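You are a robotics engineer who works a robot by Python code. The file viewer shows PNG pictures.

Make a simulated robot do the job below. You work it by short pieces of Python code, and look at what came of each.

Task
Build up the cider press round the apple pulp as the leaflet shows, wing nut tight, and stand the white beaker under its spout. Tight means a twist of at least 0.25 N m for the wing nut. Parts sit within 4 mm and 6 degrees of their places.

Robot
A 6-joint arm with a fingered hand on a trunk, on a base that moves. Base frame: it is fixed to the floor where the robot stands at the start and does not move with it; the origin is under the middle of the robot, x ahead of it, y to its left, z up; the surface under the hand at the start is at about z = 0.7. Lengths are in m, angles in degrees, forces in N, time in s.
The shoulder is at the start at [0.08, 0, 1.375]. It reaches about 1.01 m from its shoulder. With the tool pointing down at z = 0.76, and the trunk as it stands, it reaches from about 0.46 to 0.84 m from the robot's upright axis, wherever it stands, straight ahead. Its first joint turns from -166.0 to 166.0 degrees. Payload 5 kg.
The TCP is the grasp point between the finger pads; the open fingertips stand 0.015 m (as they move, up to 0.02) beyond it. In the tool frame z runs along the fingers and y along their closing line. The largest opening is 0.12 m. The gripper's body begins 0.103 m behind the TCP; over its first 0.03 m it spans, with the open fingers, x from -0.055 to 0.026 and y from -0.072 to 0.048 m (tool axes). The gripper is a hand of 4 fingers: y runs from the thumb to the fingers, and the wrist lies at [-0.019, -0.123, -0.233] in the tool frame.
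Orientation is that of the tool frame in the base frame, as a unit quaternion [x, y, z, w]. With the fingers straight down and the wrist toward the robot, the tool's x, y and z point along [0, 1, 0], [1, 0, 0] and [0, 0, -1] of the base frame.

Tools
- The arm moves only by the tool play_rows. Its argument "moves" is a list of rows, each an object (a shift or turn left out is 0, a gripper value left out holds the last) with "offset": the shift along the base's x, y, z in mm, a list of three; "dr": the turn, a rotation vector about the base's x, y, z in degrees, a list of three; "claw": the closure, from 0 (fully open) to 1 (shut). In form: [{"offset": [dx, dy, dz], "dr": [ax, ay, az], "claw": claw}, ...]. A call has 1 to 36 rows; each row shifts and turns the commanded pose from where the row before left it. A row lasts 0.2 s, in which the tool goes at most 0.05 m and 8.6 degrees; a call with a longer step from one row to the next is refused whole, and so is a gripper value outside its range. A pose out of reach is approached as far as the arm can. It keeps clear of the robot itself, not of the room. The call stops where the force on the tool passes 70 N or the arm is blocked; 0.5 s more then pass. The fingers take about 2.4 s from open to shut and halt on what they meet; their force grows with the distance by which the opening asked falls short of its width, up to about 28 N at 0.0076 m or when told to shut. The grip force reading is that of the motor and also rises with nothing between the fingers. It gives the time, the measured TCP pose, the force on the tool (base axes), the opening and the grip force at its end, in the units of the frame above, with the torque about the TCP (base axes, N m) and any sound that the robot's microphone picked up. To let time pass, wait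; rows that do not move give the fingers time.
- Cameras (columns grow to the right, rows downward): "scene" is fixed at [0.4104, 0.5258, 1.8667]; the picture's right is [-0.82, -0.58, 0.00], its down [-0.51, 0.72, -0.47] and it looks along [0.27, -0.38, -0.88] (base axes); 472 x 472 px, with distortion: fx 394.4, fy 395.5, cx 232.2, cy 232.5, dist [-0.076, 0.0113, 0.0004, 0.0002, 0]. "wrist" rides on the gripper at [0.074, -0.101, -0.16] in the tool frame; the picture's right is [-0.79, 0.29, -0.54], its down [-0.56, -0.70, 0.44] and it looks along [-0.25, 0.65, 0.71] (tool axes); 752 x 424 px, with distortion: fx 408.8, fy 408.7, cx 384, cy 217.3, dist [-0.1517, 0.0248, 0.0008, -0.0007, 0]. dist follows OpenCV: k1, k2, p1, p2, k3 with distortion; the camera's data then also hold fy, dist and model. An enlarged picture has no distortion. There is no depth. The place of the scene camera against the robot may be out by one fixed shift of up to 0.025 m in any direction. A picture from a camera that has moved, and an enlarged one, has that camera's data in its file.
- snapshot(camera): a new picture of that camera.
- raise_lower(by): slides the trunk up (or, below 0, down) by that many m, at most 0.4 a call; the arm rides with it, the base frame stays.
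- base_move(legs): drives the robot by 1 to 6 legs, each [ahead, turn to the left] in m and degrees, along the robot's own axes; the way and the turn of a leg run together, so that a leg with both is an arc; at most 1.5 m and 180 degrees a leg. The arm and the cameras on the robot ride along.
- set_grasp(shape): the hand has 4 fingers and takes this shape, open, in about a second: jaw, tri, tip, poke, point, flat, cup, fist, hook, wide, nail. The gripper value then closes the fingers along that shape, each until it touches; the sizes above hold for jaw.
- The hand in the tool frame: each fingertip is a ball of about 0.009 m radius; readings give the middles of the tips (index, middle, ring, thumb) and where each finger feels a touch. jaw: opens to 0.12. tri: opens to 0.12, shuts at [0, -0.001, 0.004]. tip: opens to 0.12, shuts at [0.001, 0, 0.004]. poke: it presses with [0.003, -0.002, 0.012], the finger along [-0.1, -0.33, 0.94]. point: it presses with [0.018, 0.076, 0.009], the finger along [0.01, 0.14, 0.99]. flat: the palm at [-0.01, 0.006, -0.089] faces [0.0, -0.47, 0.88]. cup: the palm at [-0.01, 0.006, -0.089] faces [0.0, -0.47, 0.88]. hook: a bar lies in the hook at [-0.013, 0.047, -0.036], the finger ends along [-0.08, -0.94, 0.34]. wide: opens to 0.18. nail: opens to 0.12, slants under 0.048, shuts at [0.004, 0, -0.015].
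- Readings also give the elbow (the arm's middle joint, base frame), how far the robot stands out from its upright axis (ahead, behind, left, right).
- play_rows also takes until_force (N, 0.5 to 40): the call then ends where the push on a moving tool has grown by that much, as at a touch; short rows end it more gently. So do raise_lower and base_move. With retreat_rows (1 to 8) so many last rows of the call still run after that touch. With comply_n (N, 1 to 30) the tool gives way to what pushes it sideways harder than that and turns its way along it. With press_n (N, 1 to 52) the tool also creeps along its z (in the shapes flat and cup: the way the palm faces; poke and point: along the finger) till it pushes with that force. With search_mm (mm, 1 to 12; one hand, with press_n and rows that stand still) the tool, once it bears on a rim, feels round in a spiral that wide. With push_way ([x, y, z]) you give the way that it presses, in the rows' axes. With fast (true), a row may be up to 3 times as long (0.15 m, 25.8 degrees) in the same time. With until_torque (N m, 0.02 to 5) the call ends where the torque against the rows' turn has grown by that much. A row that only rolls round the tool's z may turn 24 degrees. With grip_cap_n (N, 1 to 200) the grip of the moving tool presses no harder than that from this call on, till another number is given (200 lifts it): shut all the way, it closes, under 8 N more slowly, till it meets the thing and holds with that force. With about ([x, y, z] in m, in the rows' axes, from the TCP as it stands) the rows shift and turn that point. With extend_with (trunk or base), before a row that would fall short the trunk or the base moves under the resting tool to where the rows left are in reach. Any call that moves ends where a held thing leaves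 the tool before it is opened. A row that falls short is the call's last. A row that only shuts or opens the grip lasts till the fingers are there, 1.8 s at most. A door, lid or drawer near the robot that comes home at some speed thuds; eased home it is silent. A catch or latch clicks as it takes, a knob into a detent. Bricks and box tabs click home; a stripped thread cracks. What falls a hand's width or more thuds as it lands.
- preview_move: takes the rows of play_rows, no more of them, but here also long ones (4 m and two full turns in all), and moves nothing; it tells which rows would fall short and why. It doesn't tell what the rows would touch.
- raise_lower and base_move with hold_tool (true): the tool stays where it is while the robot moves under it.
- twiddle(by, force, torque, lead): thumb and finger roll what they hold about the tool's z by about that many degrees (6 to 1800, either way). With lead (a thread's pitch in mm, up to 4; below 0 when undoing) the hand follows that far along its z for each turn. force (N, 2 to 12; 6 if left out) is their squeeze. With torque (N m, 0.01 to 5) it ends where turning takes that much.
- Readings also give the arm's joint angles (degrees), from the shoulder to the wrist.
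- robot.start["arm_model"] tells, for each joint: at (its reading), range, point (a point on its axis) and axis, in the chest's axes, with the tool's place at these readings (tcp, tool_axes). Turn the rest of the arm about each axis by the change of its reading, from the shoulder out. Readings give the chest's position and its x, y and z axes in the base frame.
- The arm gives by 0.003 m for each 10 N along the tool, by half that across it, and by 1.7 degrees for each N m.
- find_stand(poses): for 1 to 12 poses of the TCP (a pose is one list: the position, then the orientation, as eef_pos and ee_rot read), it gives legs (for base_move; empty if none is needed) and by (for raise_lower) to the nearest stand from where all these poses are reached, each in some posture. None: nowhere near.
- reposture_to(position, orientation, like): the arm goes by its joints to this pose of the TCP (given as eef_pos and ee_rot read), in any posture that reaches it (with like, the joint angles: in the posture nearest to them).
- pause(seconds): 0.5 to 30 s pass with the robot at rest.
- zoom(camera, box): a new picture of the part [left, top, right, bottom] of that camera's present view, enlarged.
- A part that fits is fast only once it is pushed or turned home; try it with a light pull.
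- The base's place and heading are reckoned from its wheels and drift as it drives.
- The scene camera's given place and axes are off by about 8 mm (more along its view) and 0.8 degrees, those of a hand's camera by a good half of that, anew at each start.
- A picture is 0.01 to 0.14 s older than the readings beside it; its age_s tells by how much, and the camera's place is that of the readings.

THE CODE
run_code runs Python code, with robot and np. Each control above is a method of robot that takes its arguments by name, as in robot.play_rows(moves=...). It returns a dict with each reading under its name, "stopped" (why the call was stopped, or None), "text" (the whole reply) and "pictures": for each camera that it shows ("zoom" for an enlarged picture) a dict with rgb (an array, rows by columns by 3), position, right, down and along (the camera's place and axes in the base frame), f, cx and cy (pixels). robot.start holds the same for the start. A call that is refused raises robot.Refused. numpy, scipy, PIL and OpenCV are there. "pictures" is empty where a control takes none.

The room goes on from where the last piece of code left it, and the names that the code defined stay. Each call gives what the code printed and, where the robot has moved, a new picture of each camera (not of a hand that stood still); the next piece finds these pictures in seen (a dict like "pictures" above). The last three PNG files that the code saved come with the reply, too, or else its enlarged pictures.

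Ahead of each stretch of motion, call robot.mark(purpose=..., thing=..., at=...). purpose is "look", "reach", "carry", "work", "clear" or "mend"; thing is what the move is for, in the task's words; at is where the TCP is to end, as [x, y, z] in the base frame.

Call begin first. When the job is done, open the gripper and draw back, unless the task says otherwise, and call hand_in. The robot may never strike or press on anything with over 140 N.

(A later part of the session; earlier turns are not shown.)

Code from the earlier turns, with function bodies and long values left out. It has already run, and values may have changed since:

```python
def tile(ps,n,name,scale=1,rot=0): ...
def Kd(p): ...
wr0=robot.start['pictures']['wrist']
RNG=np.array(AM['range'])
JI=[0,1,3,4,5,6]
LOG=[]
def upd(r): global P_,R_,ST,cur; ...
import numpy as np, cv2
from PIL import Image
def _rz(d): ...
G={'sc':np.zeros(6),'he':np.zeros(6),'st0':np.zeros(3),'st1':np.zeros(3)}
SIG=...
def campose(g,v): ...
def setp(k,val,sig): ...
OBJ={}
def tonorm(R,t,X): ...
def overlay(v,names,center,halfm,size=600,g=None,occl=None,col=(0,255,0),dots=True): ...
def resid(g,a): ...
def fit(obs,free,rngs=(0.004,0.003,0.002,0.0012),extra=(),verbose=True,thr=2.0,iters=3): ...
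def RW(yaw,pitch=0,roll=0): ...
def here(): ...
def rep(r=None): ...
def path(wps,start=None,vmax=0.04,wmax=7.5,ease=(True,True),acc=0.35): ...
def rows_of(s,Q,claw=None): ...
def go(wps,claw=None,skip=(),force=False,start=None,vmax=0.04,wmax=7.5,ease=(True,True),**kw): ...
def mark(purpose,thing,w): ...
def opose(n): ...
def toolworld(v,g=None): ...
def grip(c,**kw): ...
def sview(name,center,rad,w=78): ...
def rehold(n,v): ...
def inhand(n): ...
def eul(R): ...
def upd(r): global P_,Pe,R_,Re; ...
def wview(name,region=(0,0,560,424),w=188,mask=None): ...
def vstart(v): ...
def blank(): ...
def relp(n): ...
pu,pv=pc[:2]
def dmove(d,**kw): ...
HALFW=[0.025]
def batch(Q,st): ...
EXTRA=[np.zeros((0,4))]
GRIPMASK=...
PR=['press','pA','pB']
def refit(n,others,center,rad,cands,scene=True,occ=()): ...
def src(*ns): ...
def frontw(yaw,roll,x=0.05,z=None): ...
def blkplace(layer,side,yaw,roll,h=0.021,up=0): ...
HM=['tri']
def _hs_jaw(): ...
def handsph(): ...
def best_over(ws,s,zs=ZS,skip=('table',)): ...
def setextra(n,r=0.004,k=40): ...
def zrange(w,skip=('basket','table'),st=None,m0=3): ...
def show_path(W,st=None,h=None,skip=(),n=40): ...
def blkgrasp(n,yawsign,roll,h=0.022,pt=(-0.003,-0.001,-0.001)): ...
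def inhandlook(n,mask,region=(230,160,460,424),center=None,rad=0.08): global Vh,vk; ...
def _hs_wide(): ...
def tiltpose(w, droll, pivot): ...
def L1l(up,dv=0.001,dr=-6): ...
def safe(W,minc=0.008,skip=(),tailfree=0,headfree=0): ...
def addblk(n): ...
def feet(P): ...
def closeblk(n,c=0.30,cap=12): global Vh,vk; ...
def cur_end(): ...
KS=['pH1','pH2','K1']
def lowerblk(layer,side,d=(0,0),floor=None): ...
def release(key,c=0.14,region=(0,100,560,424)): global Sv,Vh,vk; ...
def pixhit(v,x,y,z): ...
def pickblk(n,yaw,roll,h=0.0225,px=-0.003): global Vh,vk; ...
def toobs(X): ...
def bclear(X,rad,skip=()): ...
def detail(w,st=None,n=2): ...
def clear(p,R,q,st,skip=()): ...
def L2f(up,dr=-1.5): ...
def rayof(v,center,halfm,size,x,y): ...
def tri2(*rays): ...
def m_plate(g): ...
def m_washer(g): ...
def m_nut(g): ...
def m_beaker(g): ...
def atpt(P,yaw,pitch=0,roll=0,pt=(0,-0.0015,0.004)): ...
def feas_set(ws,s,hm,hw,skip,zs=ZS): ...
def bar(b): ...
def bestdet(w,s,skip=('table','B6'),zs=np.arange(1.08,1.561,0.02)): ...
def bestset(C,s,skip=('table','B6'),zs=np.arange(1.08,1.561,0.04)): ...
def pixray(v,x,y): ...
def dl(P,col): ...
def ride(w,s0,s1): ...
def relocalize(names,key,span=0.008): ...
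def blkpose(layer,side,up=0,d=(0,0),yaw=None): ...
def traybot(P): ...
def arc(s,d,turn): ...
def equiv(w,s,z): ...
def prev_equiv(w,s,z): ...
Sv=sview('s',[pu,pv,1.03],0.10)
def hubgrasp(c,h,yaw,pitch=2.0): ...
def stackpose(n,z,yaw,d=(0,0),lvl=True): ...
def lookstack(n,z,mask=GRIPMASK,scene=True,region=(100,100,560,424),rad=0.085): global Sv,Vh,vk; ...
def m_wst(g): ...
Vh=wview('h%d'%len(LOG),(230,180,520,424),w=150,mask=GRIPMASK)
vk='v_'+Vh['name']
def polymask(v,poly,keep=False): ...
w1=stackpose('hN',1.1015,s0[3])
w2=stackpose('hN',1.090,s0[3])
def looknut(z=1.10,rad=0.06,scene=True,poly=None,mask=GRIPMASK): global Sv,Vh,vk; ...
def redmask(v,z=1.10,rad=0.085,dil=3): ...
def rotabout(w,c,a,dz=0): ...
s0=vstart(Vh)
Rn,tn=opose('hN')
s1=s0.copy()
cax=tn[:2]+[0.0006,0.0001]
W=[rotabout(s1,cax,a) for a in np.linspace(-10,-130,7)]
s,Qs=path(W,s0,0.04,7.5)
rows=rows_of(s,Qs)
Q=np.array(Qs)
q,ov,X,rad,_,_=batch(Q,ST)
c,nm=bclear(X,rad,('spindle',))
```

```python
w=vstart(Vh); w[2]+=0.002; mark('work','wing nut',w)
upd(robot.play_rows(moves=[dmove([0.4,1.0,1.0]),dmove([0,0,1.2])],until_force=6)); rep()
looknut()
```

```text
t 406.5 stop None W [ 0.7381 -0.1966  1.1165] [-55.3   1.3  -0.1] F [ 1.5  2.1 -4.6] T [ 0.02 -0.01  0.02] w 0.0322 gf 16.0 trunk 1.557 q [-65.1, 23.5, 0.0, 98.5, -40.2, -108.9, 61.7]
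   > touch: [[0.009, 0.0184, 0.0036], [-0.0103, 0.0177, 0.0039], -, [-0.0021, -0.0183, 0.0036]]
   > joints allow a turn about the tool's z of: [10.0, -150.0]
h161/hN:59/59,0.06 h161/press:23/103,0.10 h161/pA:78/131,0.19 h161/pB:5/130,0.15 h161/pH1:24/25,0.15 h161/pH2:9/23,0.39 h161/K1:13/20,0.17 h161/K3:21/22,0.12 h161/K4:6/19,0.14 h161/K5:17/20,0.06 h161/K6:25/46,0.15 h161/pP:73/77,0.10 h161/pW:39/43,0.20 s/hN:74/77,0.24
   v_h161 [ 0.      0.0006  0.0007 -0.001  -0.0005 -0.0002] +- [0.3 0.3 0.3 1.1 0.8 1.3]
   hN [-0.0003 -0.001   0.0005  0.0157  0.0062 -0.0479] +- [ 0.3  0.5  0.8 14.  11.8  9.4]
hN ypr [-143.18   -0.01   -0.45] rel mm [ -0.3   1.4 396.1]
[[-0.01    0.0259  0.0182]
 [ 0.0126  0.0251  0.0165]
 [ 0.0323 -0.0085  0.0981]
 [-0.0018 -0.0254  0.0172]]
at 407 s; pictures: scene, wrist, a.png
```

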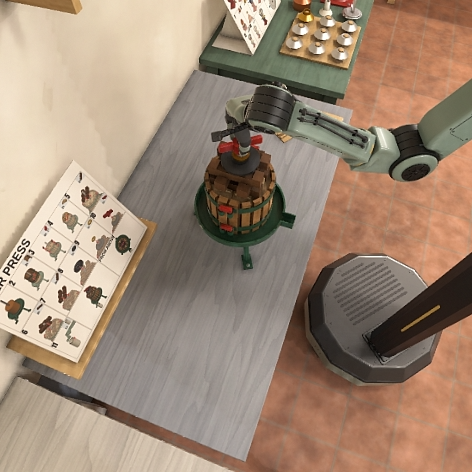

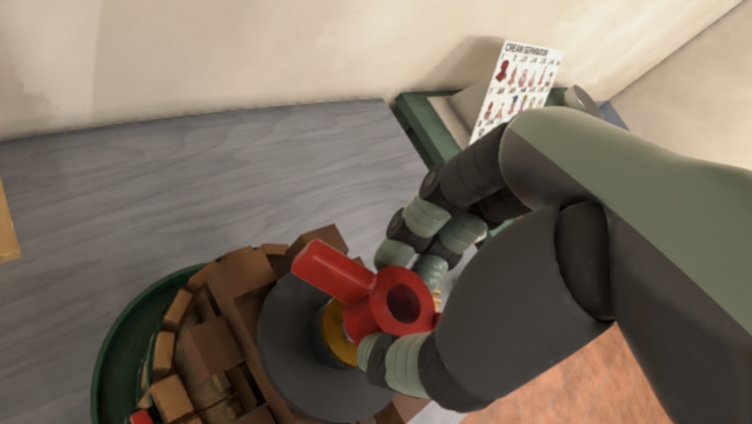

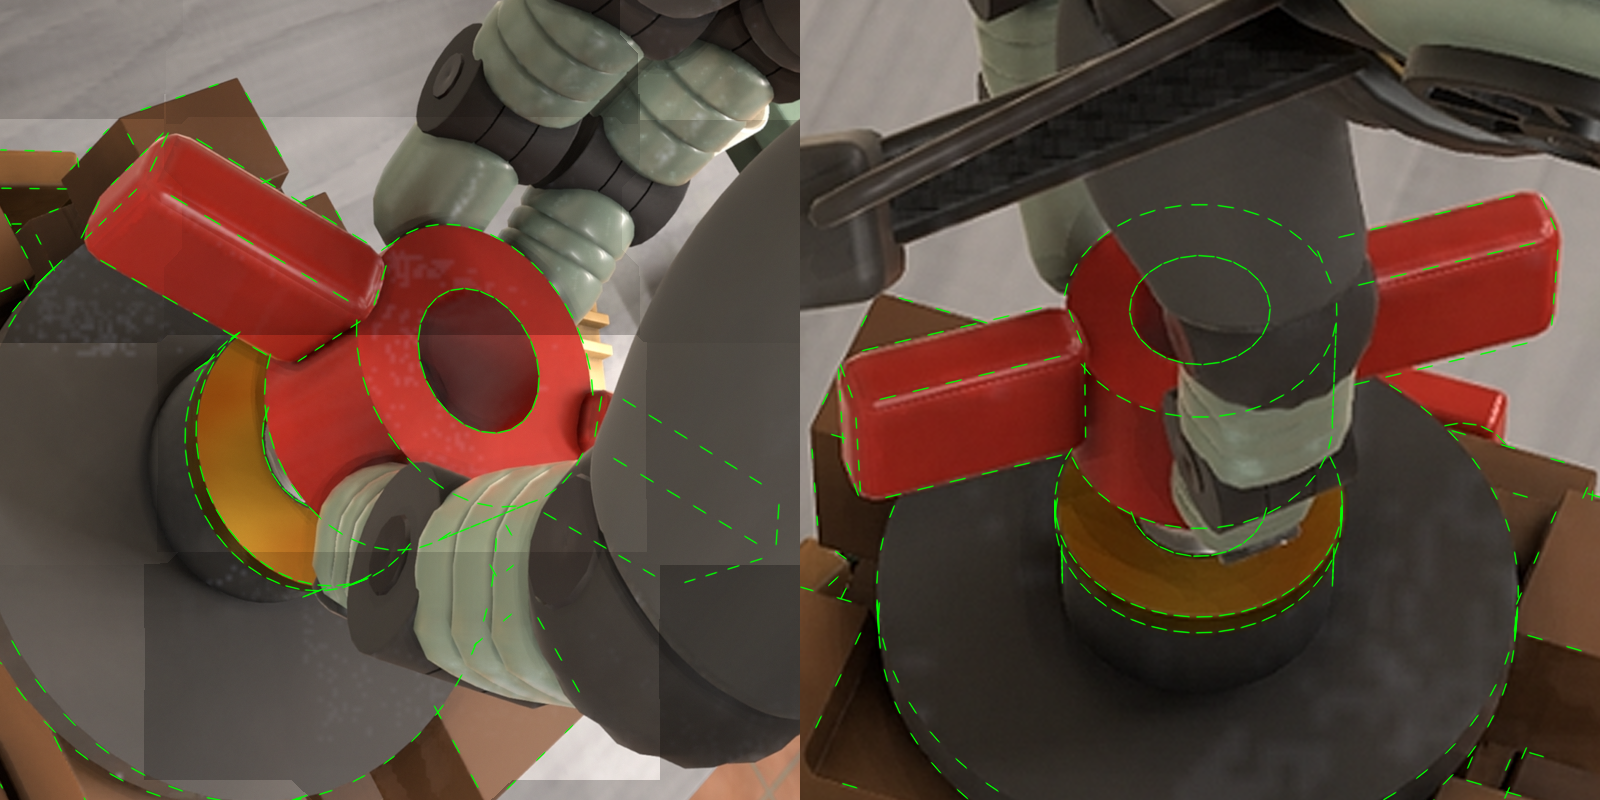

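```python
upd(robot.play_rows(moves=[dmove([0.4,0.6,2.0])],until_force=6)); rep()
looknut()
```

```text
t 407.0 stop None W [ 0.739  -0.1964  1.1175] [-55.2   1.2  -0.3] F [-0.3  0.8 -8.5] T [ 0.01 -0.01  0.03] w 0.0321 gf 16.4 trunk 1.557 q [-65.1, 23.7, 0.0, 98.4, -40.2, -109.0, 61.5]
   > touch: [[0.0086, 0.018, 0.0036], [-0.0103, 0.0177, 0.0053], -, [-0.002, -0.0192, 0.0031]]
   > joints allow a turn about the tool's z of: [10.0, -150.0]
h162/hN:60/60,0.07 h162/press:23/103,0.08 h162/pA:79/130,0.19 h162/pB:5/131,0.12 h162/pH1:23/25,0.15 h162/pH2:9/23,0.36 h162/K1:13/20,0.15 h162/K3:19/22,0.15 h162/K4:6/19,0.15 h162/K5:16/20,0.08 h162/K6:26/46,0.16 h162/pP:74/77,0.09 h162/pW:38/41,0.20 s/hN:72/77,0.27
   v_h162 [-0.0007  0.0005  0.0001 -0.0009 -0.      0.0003] +- [0.3 0.4 0.3 1.1 0.8 1.2]
   hN [-0.0005 -0.001   0.0007  0.0142  0.0077 -0.0466] +- [ 0.3  0.5  0.8 13.9 11.9  9.4]
hN ypr [-143.15   -0.09   -0.47] rel mm [ -0.3   1.4 396.3]
[[-0.0102  0.0259  0.0184]
 [ 0.0123  0.0252  0.0167]
 [ 0.032  -0.0083  0.0984]
 [-0.002  -0.0254  0.0174]]
at 407 s; pictures: scene, wrist, a.png
```

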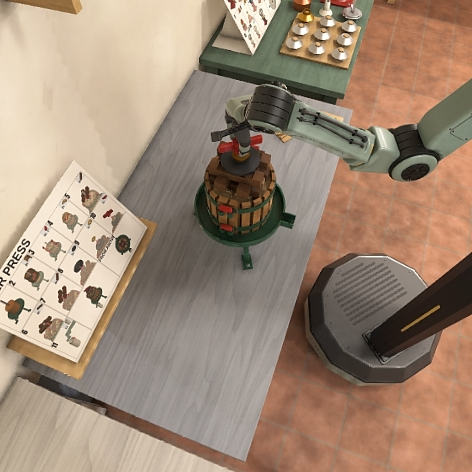

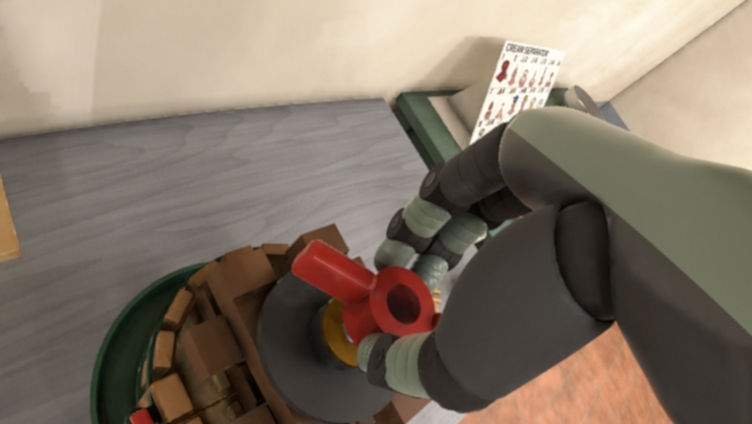

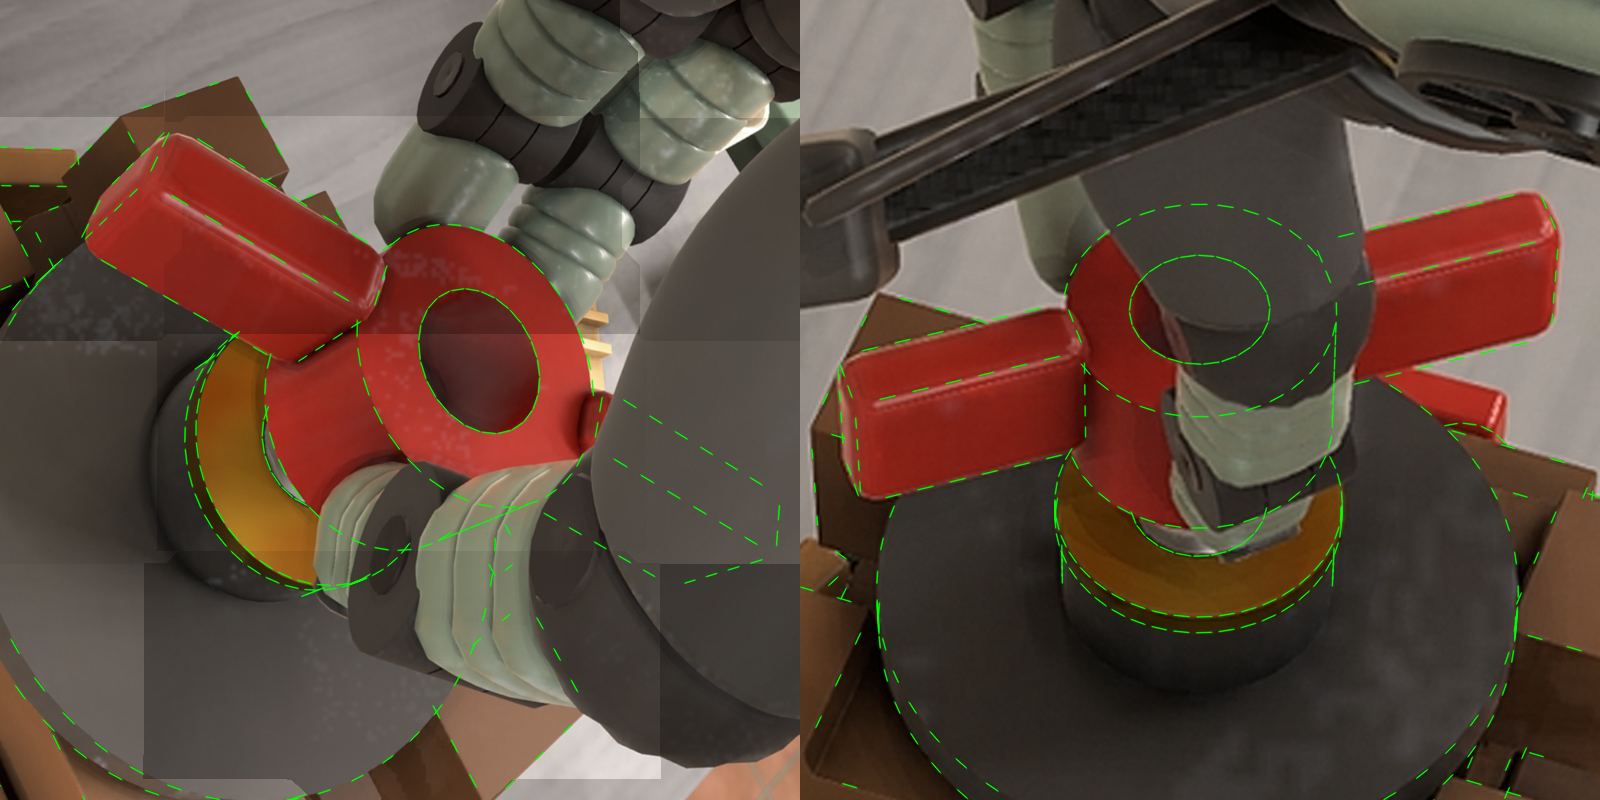

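```python
Rn,tn=opose('hN'); yawN=eul(Rn)[0]; print(yawN,tn)
# placed-nut model: on the axis, with free height and yaw
setp('pN',np.array([1.0958,np.radians(yawN)]),[0.01,1.0])
OBJ['pN']=dict(m=m_nut,keys=['pN','nud'],pose=lambda g:(_rz(np.degrees(g['pN'][1])),np.array([pu,pv,g['pN'][0]])))
EXTRA[0]=None if EXTRA[0] is None else EXTRA[0][:0]
s0=vstart(Vh); up=s0.copy(); up[2]=1.160
mark('clear','wing nut',up)
grip(0.55)
s0=here(); up=s0.copy(); up[2]=1.160
go([up],vmax=0.02,force=True,skip=('spindle',))
upd(robot.set_grasp(shape='poke')); rep(); print(cur['fingertips'])
Sv=sview('s',[pu,pv,1.14],0.12); Image.fromarray(overlay(Sv,['pN','pW','pP'],[pu,pv,1.14],0.12,900)).save('a.png')
```

```text
-142.69 [ 0.7374 -0.1958  1.0967]
t 409.4 stop None W [ 0.7394 -0.1961  1.1172] [-55.1   1.4  -0.2] F [ 0.2 -0.1  0.2] T [ 0.02 -0.01 -0.01] w 0.0542 gf 0.2 trunk 1.558 q [-65.1, 23.6, 0.0, 98.3, -40.2, -108.8, 61.6]
   > mean force: [0.39, 0.07, -0.83]
   > joints allow a turn about the tool's z of: [10.0, -150.0]
rows 5 joint margin 1.5 min elbow 99 max dq 2 clear (0.053, 'pW', 0)  [] qend [ -65.   26.    0.  102.  -42. -113.   57.]
t 410.7 stop None W [ 0.7389 -0.1954  1.1628] [-55.1   1.4  -0.2] F [-0.4 -0.4 -0.3] T [0.02 0.01 0.03] w 0.0543 gf 0.0 trunk 1.558 q [-65.2, 26.7, 0.0, 101.8, -41.9, -113.8, 57.0]
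   > joints allow a turn about the tool's z of: [0.0, -140.0]
   err [-0.5  0.7  2.8] [ 0.   -0.    0.03]
t 412.3 stop None W [ 0.7389 -0.1953  1.1628] [-55.1   1.4  -0.2] F [-0.4  0.1  0.6] T [ 0.01 -0.01  0.05] w 0.0 gf 0.1 trunk 1.558 q [-65.2, 26.7, 0.0, 101.8, -41.9, -113.8, 57.0]
[[0.0036, 0.0055, 0.0063], [-0.0121, -0.0043, -0.0522], [-0.0334, -0.0074, -0.0596], [0.0127, -0.002, -0.0449]]
at 412 s; pictures: scene, wrist, a.png
```

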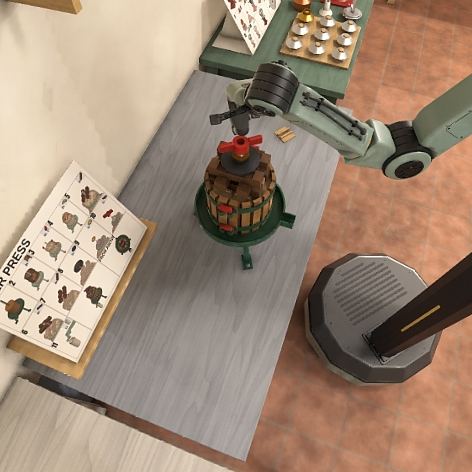

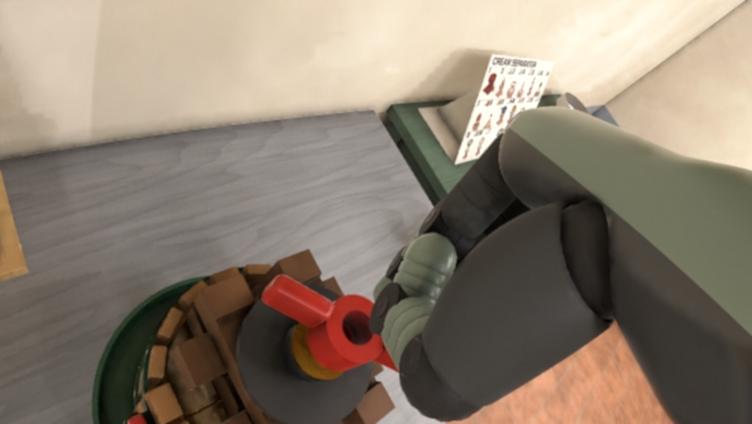

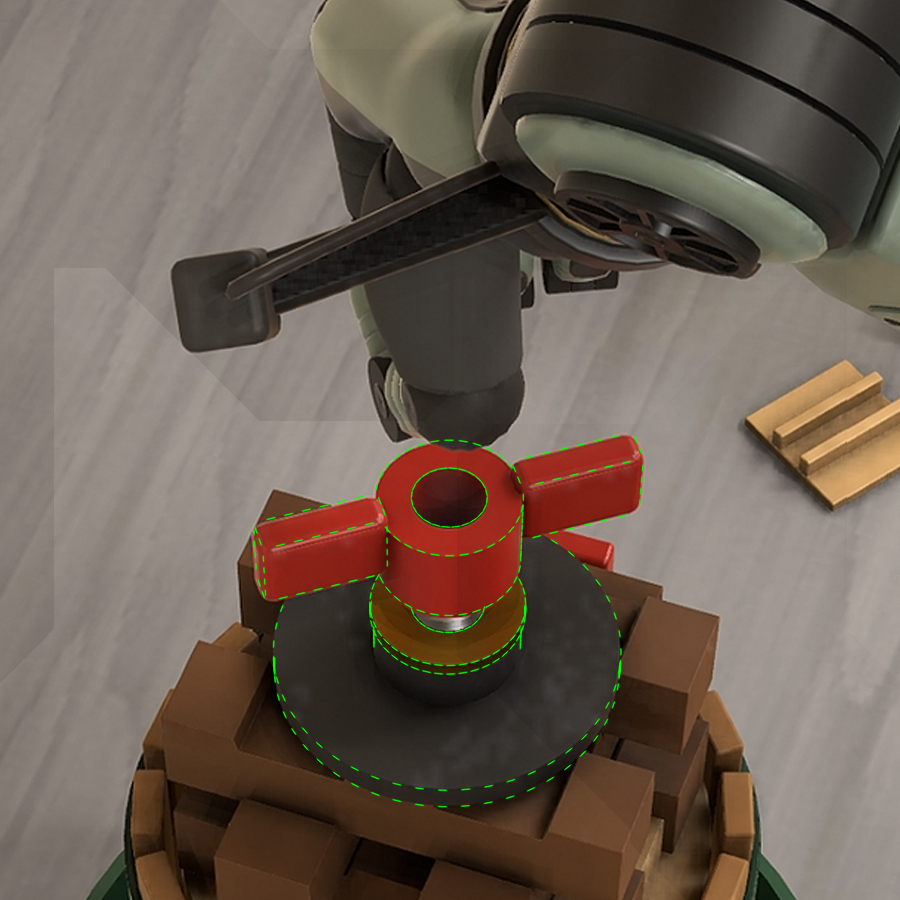

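```python
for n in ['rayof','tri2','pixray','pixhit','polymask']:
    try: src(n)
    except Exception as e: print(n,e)
wp=robot.snapshot(camera='wrist')['pictures']['wrist']
Vh=wview('h%d'%len(LOG),(100,100,600,424),w=150); vk='v_'+Vh['name']; SIG[vk]=np.r_[[0.002]*3,[0.002]*3]
p,R=toolworld(Vh); cen=p+R@[0,-0.01,-0.02]
im1=overlay(Vh,['pN','pW','pP'],cen,0.07,900); im2=overlay(Sv,['pN'],cen,0.07,900)
def drawpts(v,im,X,r,col=(255,255,0)):
    xc,half,size=v['last']; Rc,t=campose(G,v); xn,d=tonorm(Rc,t,np.array(X)); P=(xn-xc+half)/(2*half)*size-0.5
    for a,dd,rr in zip(P,d,np.broadcast_to(r,len(P))): cv2.circle(im,(int(round(a[0])),int(round(a[1]))),int(rr/dd/(2*half)*size),col,1,cv2.LINE_AA)
X=np.array(cur['fingertips'])@R.T+p
drawpts(Vh,im1,X,0.009); drawpts(Sv,im2,X,0.009)
tile([im1,im2],2,'a.png')
```

```text
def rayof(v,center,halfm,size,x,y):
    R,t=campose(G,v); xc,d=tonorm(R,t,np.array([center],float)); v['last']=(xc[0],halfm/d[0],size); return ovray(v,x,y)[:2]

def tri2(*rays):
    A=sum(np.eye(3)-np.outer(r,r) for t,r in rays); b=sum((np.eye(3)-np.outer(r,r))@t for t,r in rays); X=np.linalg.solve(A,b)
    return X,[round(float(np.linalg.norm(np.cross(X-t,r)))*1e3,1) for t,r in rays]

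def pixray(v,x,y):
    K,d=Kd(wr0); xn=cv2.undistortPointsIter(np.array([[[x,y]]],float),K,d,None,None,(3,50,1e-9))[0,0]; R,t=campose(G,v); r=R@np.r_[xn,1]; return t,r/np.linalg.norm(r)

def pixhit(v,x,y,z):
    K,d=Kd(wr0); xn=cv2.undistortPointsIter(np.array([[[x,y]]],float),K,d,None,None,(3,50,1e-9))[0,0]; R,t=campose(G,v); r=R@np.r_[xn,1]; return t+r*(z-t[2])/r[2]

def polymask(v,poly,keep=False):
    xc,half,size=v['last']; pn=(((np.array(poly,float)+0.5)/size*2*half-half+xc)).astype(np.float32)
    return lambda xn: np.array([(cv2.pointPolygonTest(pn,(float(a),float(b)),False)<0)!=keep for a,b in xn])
at 412 s; pictures: a.png
```

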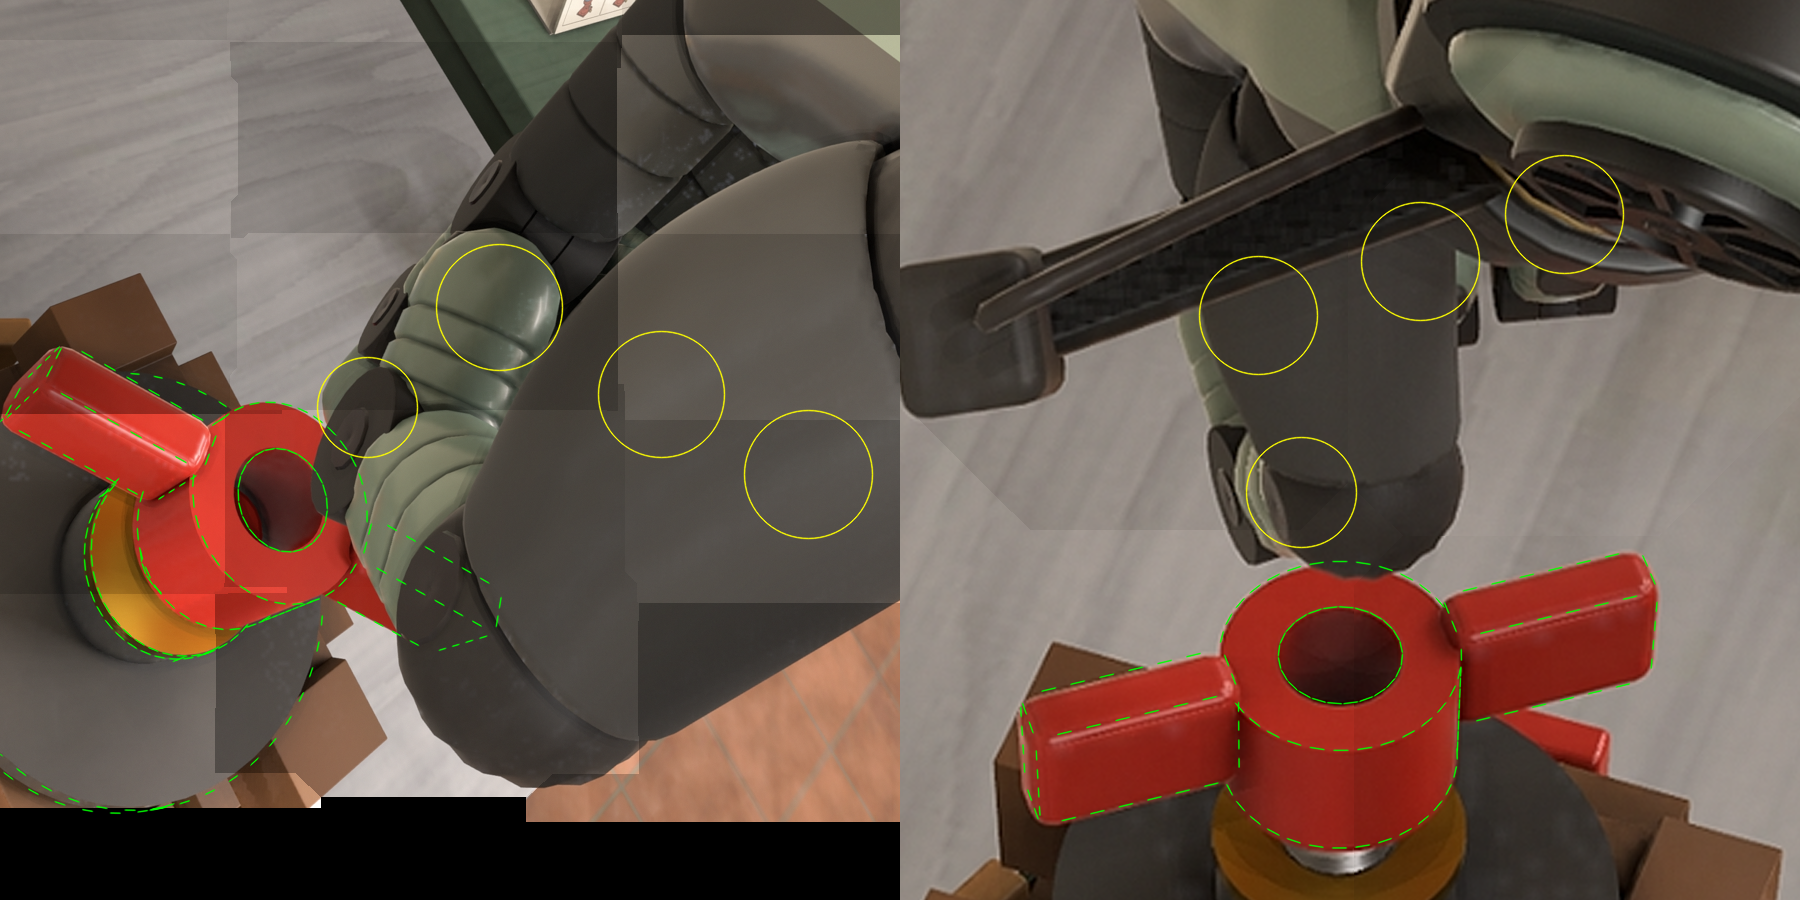

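```python
for nm,a,b in (('IPside',(345,445),(330,495)),('MCP',(540,645),(462,480)),('MCPside',(437,585),(362,488))):
    X,e=tri2(rayof(Vh,cen,0.07,900,*a),rayof(Sv,cen,0.07,900,*b)); print(nm,np.round(R.T@(X-p),4),e, 'dist',np.linalg.norm(X-campose(G,Vh)[1]),np.linalg.norm(cen-campose(G,Vh)[1]))
parts={'IP':([0.010,-0.027,-0.031],0.014),'MCP':([-0.002,-0.052,-0.052],0.015),'mDIP':([-0.012,0.008,-0.034],0.012),'mPIP':([-0.012,0.033,-0.032],0.012),'rPIP':([-0.034,0.033,-0.037],0.012)}
tipc=np.array(cur['fingertips'][0])
for pit in (0,5,10,15,19):
    for ro in (0,6):
        Rw=RW(0,pit,ro); print(pit,ro,{k:round(1e3*((Rw@(np.array(c)-tipc))[2]-r)) for k,(c,r) in parts.items()},'finger dir',np.round(Rw@[-0.1,-0.33,0.94],2))
blank()
```

```text
IPside [ 0.0241 -0.0289 -0.0369] [0.7, 0.7] dist 0.15291823686771008 0.1849402815723155
MCP [ 0.0105 -0.0543 -0.0659] [0.0, 0.0] dist 0.12552644147089295 0.1849402815723155
MCPside [ 0.0262 -0.0567 -0.0707] [0.5, 0.5] dist 0.11285662993182011 0.1849402815723155
0 0 {'IP': 23, 'MCP': 43, 'mDIP': 28, 'mPIP': 26, 'rPIP': 31} finger dir [-0.33 -0.1  -0.94]
0 6 {'IP': 24, 'MCP': 42, 'mDIP': 26, 'mPIP': 24, 'rPIP': 27} finger dir [-0.33 -0.   -0.95]
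5 0 {'IP': 20, 'MCP': 38, 'mDIP': 28, 'mPIP': 29, 'rPIP': 34} finger dir [-0.25 -0.1  -0.97]
5 6 {'IP': 21, 'MCP': 37, 'mDIP': 27, 'mPIP': 27, 'rPIP': 29} finger dir [-0.25 -0.   -0.97]
10 0 {'IP': 17, 'MCP': 32, 'mDIP': 28, 'mPIP': 30, 'rPIP': 35} finger dir [-0.16 -0.1  -0.98]
10 6 {'IP': 18, 'MCP': 32, 'mDIP': 26, 'mPIP': 29, 'rPIP': 31} finger dir [-0.16 -0.   -0.99]
15 0 {'IP': 14, 'MCP': 26, 'mDIP': 28, 'mPIP': 32, 'rPIP': 37} finger dir [-0.08 -0.1  -0.99]
15 6 {'IP': 14, 'MCP': 26, 'mDIP': 26, 'mPIP': 30, 'rPIP': 33} finger dir [-0.07 -0.   -1.  ]
19 0 {'IP': 11, 'MCP': 21, 'mDIP': 27, 'mPIP': 33, 'rPIP': 38} finger dir [-0.01 -0.1  -1.  ]
19 6 {'IP': 11, 'MCP': 21, 'mDIP': 25, 'mPIP': 31, 'rPIP': 34} finger dir [-0. -0. -1.]
at 412 s; pictures: z.png
```

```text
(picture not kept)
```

```python
fit([(Sv,'pN',['pN'])],['pN'],rngs=(0.002,0.0012)); print('nut z',G['pN'][0],'yaw',np.degrees(G['pN'][1]))
TIP=np.array(cur['fingertips'][0]); CO=(5,12,5); RC=0.042
def cpose(th,ztip,r=RC,o=CO): return atpt([pu+r*np.cos(np.radians(th)),pv+r*np.sin(np.radians(th)),ztip],*o,pt=TIP)
HM[0]='tri'; HALFW[0]=0.012
for z in (1.145,1.114,1.094):
    ws=[cpose(t,z) for t in range(0,360,30)]; q,ov,X,rad,_,_=batch(ws,ST); m=np.minimum(q[:,JI]-RNG[JI,0],RNG[JI,1]-q[:,JI]); c,nm=bclear(X[:,:20],rad[:20]); print(z,ov.max(),np.round(m.min(0)),c.min(),np.round(q[:,3]))
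zn=G['pN'][0]; ph=np.degrees(G['pN'][1])+180; DL=np.degrees(np.arcsin(0.0138/RC)); th0=ph+DL; print(ph,th0)
s0=here()
head=[cpose(165,1.156,0.018,(-28,6,2)),cpose(140,1.146,0.037,(-2,11,4.5)),cpose(118,1.131)]
s,Qa=path(head,s0,0.02,7.5,(True,False))
ths=[98,78]+list(np.arange(58,th0-360,-20.0)); ths=ths[:-1]+[ths[-1]+3,th0-360+3,th0-360]
zt=lambda th:zn+0.018-0.004*max(0,(th0-th))/360
Qb=[cpose(98,1.121),cpose(78,zt(78)+0.001)]+[cpose(t,zt(t)) for t in ths[2:]]
Q=list(Qa)+Qb; rows=rows_of(s,Q); print(len(rows),np.round(ths)); print(robot.preview_move(moves=rows[:36])['text'])
for w,r in zip(Q,rows):
    t=w[:3]+RW(*w[3:])@TIP; print(np.round([np.hypot(t[0]-pu,t[1]-pv)*1e3,np.degrees(np.arctan2(t[1]-pv,t[0]-pu)),t[2]*1e3,*w[3:]],1),round(np.linalg.norm(r['offset']),1),round(np.linalg.norm(r['dr']),1))
blank()
```

```text
s/pN:126/136,0.17
   pN [ 1.0953 -2.4863] +- [0.2 5.1]
nut z 1.0953125869597566 yaw -142.45664557217398
1.145 0.0 [109.  20.  13. 158.  33. 162.] 0.1390243603883156 [115. 115. 117. 120. 124. 127. 128. 128. 126. 122. 119. 116.]
1.114 0.0 [109.  17.  16. 157.  38. 162.] 0.10835000575802009 [112. 112. 114. 117. 121. 124. 125. 125. 123. 119. 116. 113.]
1.094 0.0 [109.  16.  18. 157.  42. 162.] 0.08864563935187678 [110. 110. 112. 115. 119. 122. 123. 123. 121. 117. 114. 111.]
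37.54335442782602 56.72544437073132
33 [  98.   78.   58.   38.   18.   -2.  -22.  -42.  -62.  -82. -102. -122. -142. -162. -182. -202. -222. -242. -262. -282. -299. -300. -303.]
every row is in reach
fingertips at the last pose, as now bent (base frame): [[0.782, 0.034, 1.111], [0.769, 0.008, 1.164], [0.771, -0.013, 1.168], [0.763, 0.034, 1.159]]
[   4.5   -4.8 1156.6  -52.7    1.8   -0. ] 2.9 2.5
[   0.8  159.4 1156.6  -47.9    2.6    0.4] 5.5 4.9
[   7.8  168.6 1156.5  -41.     3.7    0.9] 7.2 7.0
[  13.7  167.1 1156.3  -34.2    4.9    1.5] 6.0 7.0
[  18.4  164.7 1156.   -27.4    6.1    2.1] 4.6 7.0
[  22.9  160.1 1155.   -20.6    7.4    2.7] 4.5 7.0
[  27.8  153.7 1152.9  -13.9    8.8    3.4] 5.5 7.0
[  33.   146.3 1149.6   -7.1   10.1    4.1] 6.6 7.0
[  38.1  136.7 1143.9   -0.3   11.3    4.6] 9.1 7.0
[  42.  118. 1131.    5.   12.    5.] 18.6 5.5
[  42.   98. 1121.    5.   12.    5.] 17.7 0.0
[  42.    78.  1114.3    5.    12.     5. ] 16.0 0.0
[  42.    58.  1113.3    5.    12.     5. ] 14.6 0.0
[  42.    38.  1113.1    5.    12.     5. ] 14.6 0.0
[  42.    18.  1112.9    5.    12.     5. ] 14.6 0.0
[  42.    -2.  1112.7    5.    12.     5. ] 14.6 0.0
[  42.   -22.  1112.4    5.    12.     5. ] 14.6 0.0
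[  42.   -42.  1112.2    5.    12.     5. ] 14.6 0.0
[  42.  -62. 1112.    5.   12.    5.] 14.6 0.0
[  42.   -82.  1111.8    5.    12.     5. ] 14.6 0.0
[  42.  -102.  1111.5    5.    12.     5. ] 14.6 0.0
[  42.  -122.  1111.3    5.    12.     5. ] 14.6 0.0
[  42.  -142.  1111.1    5.    12.     5. ] 14.6 0.0
[  42.  -162.  1110.9    5.    12.     5. ] 14.6 0.0
[  42.   178.  1110.7    5.    12.     5. ] 14.6 0.0
[  42.   158.  1110.4    5.    12.     5. ] 14.6 0.0
[  42.   138.  1110.2    5.    12.     5. ] 14.6 0.0
[  42.  118. 1110.    5.   12.    5.] 14.6 0.0
[  42.    98.  1109.8    5.    12.     5. ] 14.6 0.0
[  42.    78.  1109.5    5.    12.     5. ] 14.6 0.0
[  42.    61.  1109.4    5.    12.     5. ] 12.4 0.0
[  42.    59.7 1109.3    5.    12.     5. ] 0.9 0.0
[  42.    56.7 1109.3    5.    12.     5. ] 2.2 0.0
at 412 s; pictures: scene, wrist, z.png
```

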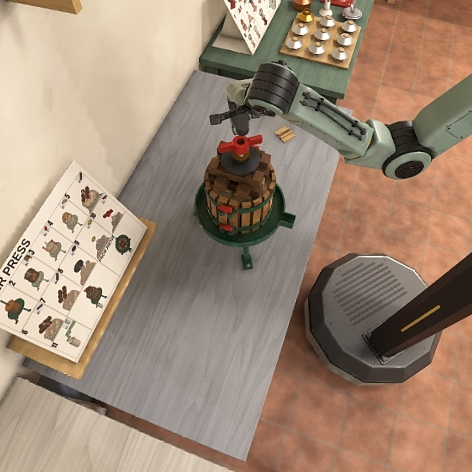

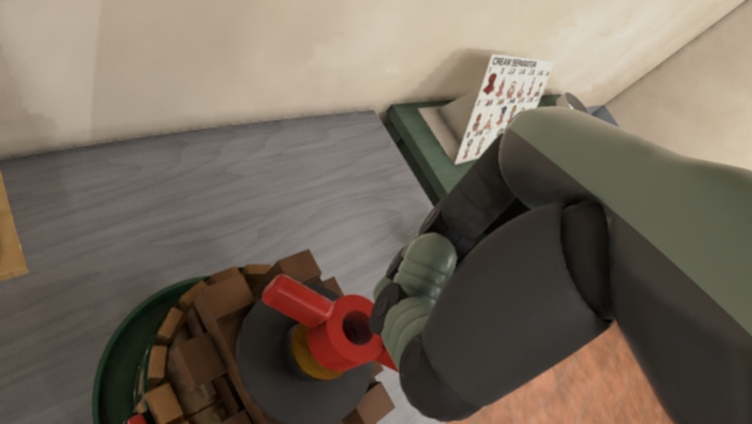

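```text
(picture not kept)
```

```python
ths=[58,38,18,-2,-22,-42,-62,-82,-102,-116,-123]
Q=list(Qa)+[cpose(98,1.121),cpose(78,zt(78)+0.001)]+[cpose(t,zt(t)) for t in ths]; rows=rows_of(s,Q)
mark('reach','wing nut',Q[11]); 
mark('work','wing nut',Q[-1])
upd(robot.play_rows(moves=rows)); rep(); print(cur['fingertips'])
THc=ths[-1]; Qlast=Q[-1]
def cranklook(guess_z,guess_yaw,rad=0.075):
    global Sv
    G['pN']=np.array([guess_z,np.radians(guess_yaw)]); 
    Sv=sview('s',[pu,pv,1.105],0.085); Sv['mask']=redmask(Sv,dil=8)
    best=None
    for dy in (0,-6,6,-12,-20,-30):
        G['pN']=np.array([guess_z,np.radians(guess_yaw+dy)]); A=fit([(Sv,'pN',['pN'])],['pN'],rngs=(0.003,0.002,0.0012),verbose=False)
        if A:
            sc=(np.abs(resid(G,A[0]))<0.0004).sum()
            if best is None or sc>best[0]: best=(sc,G['pN'].copy(),len(A[0]['k']))
    G['pN']=best[1]; print('nut z %.4f yaw %.1f'%(G['pN'][0],np.degrees(G['pN'][1])),best[0],best[2])
    w=here(); t=w[:3]+RW(*w[3:])@np.array(cur['fingertips'][0]); print('tip r,th,z',np.round([np.hypot(t[0]-pu,t[1]-pv)*1e3,np.degrees(np.arctan2(t[1]-pv,t[0]-pu)),t[2]*1e3],1))
    im=overlay(Sv,['pN','pW','pP'],[pu,pv,1.105],rad,800); drawpts(Sv,im,[t],0.009); Image.fromarray(im).save('a.png')
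cranklook(zn-0.002,THc-DL)
```

```text
t 417.4 stop None W [ 0.7088 -0.2368  1.1162] [ 5.  11.8  4.7] F [ 1.6 -0.7  0.6] T [-0.01 -0.02 -0.01] w 0.0 gf 0.0 trunk 1.558 q [-44.2, 2.6, 0.0, 122.5, 4.9, -76.3, 0.7]
   > touch: [[0.0127, -0.0036, 0.0001], -, -, -]
   > joints allow a turn about the tool's z of: [80.0, -90.0]
[[0.0042, -0.0001, 0.0021], [-0.0115, -0.0042, -0.0551], [-0.0332, -0.008, -0.0645], [0.008, -0.0042, -0.0489]]
nut z 1.0929 yaw -148.1 102 127
tip r,th,z [  45.7 -129.6 1114.5]
at 417 s; pictures: scene, wrist, a.png
```

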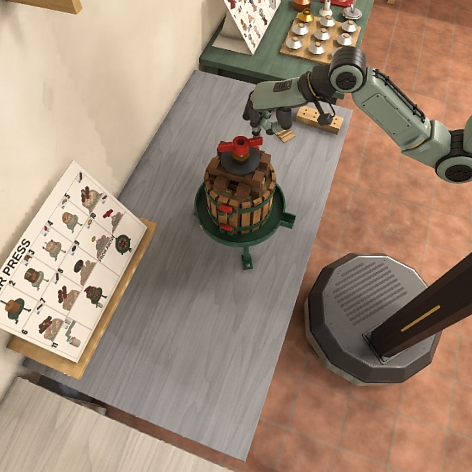

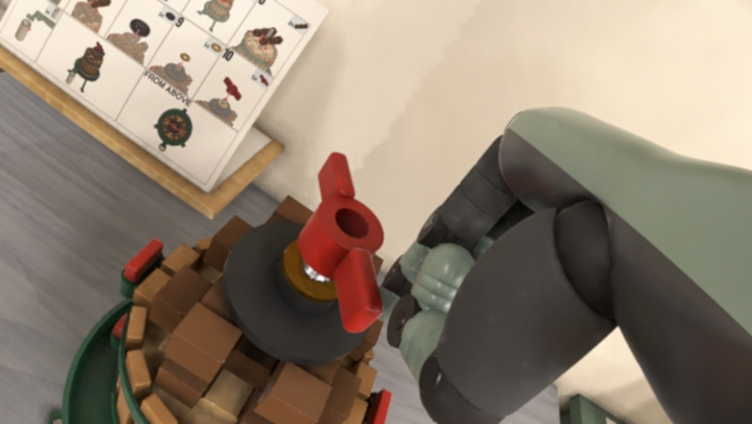

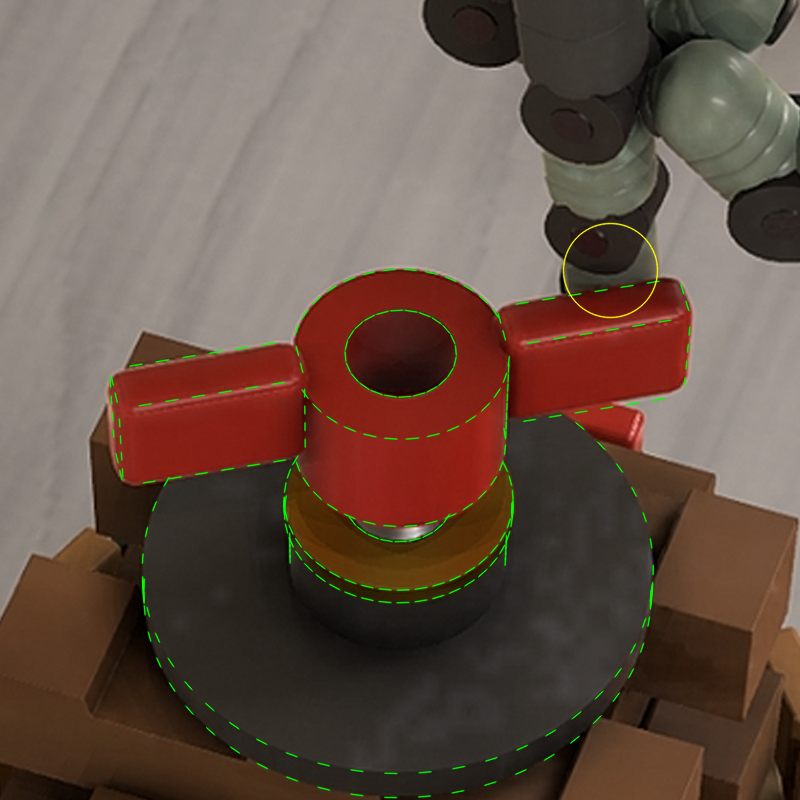

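```python
TIP=np.array([0.004,0.0005,0.003])
def crank(steps,pitch=0.0042,r=RC,depth=0.018,blend=3,**kw):
    global THc
    s=here(); t=s[:3]+RW(*s[3:])@TIP; th=np.degrees(np.arctan2(t[1]-pv,t[0]-pu)); r0=np.hypot(t[0]-pu,t[1]-pv); z0=t[2]; zn=G['pN'][0]
    c=np.cumsum(steps); Q=[]
    for i,a in enumerate(c):
        b=min(1,(i+1)/blend); Q.append(cpose(th-a,(1-b)*z0+b*(zn+depth)-pitch*a/360,(1-b)*r0+b*r))
    rows=rows_of(s,Q); t=robot.preview_move(moves=rows)['text']; assert t.startswith('every row'),t
    mark('work','wing nut',Q[-1]); upd(robot.play_rows(moves=rows,**kw)); rep(); print(cur['fingertips'])
    w=here(); t=w[:3]+RW(*w[3:])@np.array(cur['fingertips'][0]); th1=np.degrees(np.arctan2(t[1]-pv,t[0]-pu))
    return th1,c[-1]
NLOG=[(0,1.0953),(185.6,1.0929)]
th1,tot=crank([10,17]+[20]*32+[14,7])
cranklook(G['pN'][0]-0.0042*tot/360,th1-DL)
```

```text
t 425.2 stop None W [ 0.7331 -0.2432  1.1053] [ 4.8 11.9  5.2] F [ 0.8 -0.5  0.6] T [ 0.04 -0.03 -0.02] w 0.0 gf 0.0 trunk 1.558 q [-42.7, 4.9, 0.0, 117.7, 6.5, -73.8, -0.5]
   > touch: [[0.0081, -0.0075, 0.0023], -, -, -]
   > joints allow a turn about the tool's z of: [90.0, -100.0]
[[0.0042, -0.0001, 0.0021], [-0.0115, -0.0042, -0.0551], [-0.0332, -0.008, -0.0645], [0.008, -0.0042, -0.0489]]
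nut z 1.0852 yaw -115.3 109 128
tip r,th,z [  41.9  -96.6 1103.6]
at 425 s; pictures: scene, wrist, a.png
```

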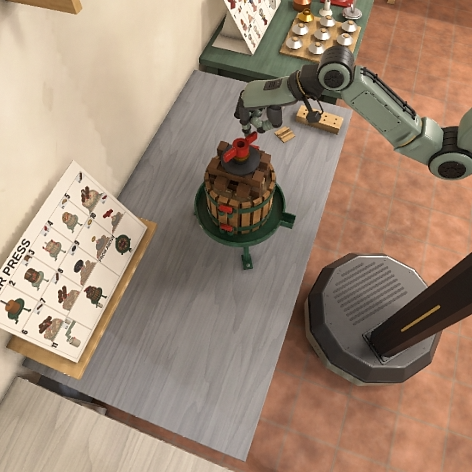

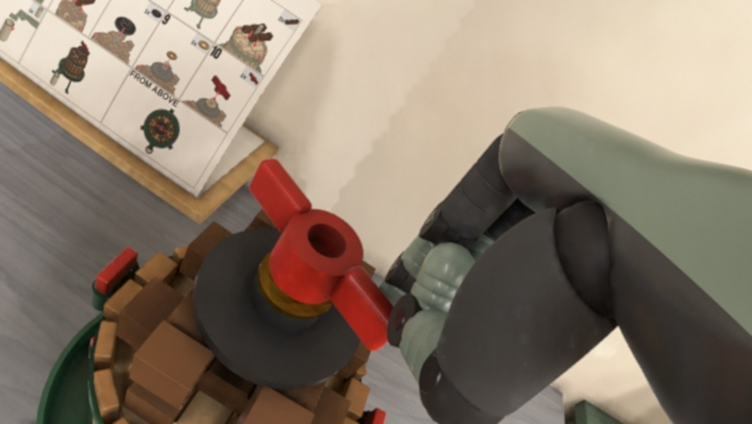

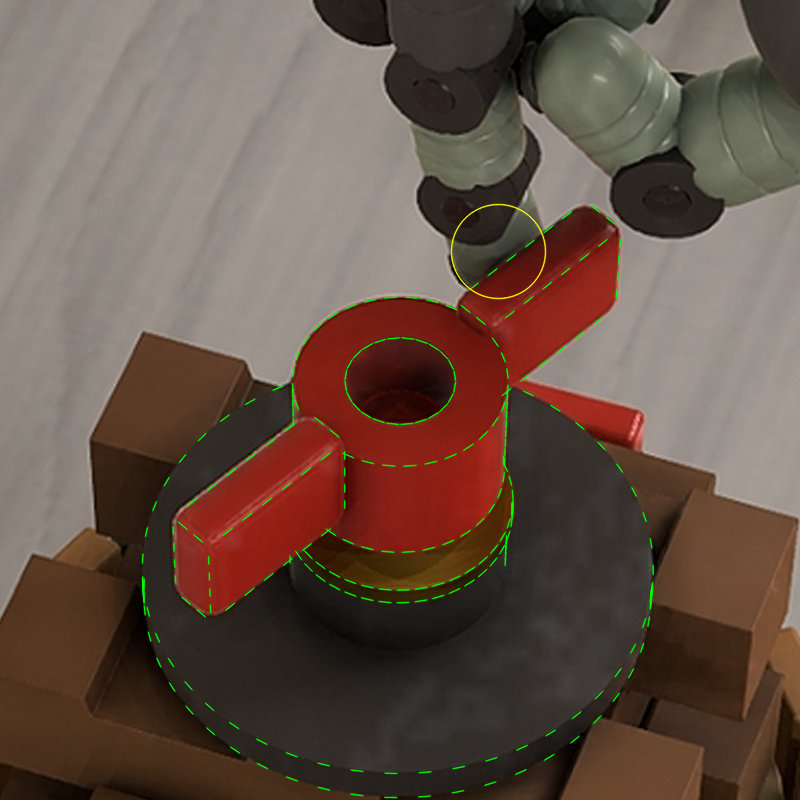

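```python
NLOG.append((185.6+687.2,1.0852))
POKEPOLY=[(378,300),(385,272),(420,235),(505,125),(560,100),(752,160),(752,424),(420,424),(385,345)]
def rawmask(poly):
    K,d=Kd(wr0); pn=cv2.undistortPointsIter(np.array([poly],float),K,d,None,None,(3,50,1e-9))[0].astype(np.float32)
    return lambda xn: np.array([cv2.pointPolygonTest(pn,(float(a),float(b)),False)<0 for a,b in xn])
POKEMASK=rawmask(POKEPOLY)
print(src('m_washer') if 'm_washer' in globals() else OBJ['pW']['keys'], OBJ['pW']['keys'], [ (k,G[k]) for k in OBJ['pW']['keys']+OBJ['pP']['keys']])
def gaplook(rad=0.05):
    global Vh,vk
    Vh=wview('h%d'%len(LOG),(100,100,500,424),w=130,mask=POKEMASK); vk='v_'+Vh['name']; SIG[vk]=np.r_[[0.002]*3,[0.002]*3]; oc_=['pN']+PR+KS
    z=G['pN'].copy(); fit([(Vh,k,oc_) for k in oc_],[vk,'pN'],rngs=(0.003,0.002,0.0012),verbose=2); print('wrist: nut z %.4f yaw %.1f'%(G['pN'][0],np.degrees(G['pN'][1])))
    tile([overlay(Vh,oc_,[pu,pv,1.085],rad,900),overlay(Vh,[],[pu,pv,1.085],rad,900)],2,'b.png')
gaplook()
```

```text
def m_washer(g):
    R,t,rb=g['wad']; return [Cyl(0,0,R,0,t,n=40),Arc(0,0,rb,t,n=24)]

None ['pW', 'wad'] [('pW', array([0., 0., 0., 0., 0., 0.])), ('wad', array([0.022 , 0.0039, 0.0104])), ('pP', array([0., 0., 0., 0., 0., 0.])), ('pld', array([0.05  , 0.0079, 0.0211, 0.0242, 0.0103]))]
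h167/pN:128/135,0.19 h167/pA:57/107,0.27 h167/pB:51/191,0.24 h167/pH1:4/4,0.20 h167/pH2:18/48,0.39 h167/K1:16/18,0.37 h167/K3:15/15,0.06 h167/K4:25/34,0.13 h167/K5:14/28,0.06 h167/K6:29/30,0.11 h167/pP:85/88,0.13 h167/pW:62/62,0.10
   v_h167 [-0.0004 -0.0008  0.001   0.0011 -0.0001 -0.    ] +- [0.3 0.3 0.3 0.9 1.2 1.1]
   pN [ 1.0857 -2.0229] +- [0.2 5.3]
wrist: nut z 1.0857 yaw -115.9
at 425 s; pictures: b.png
```

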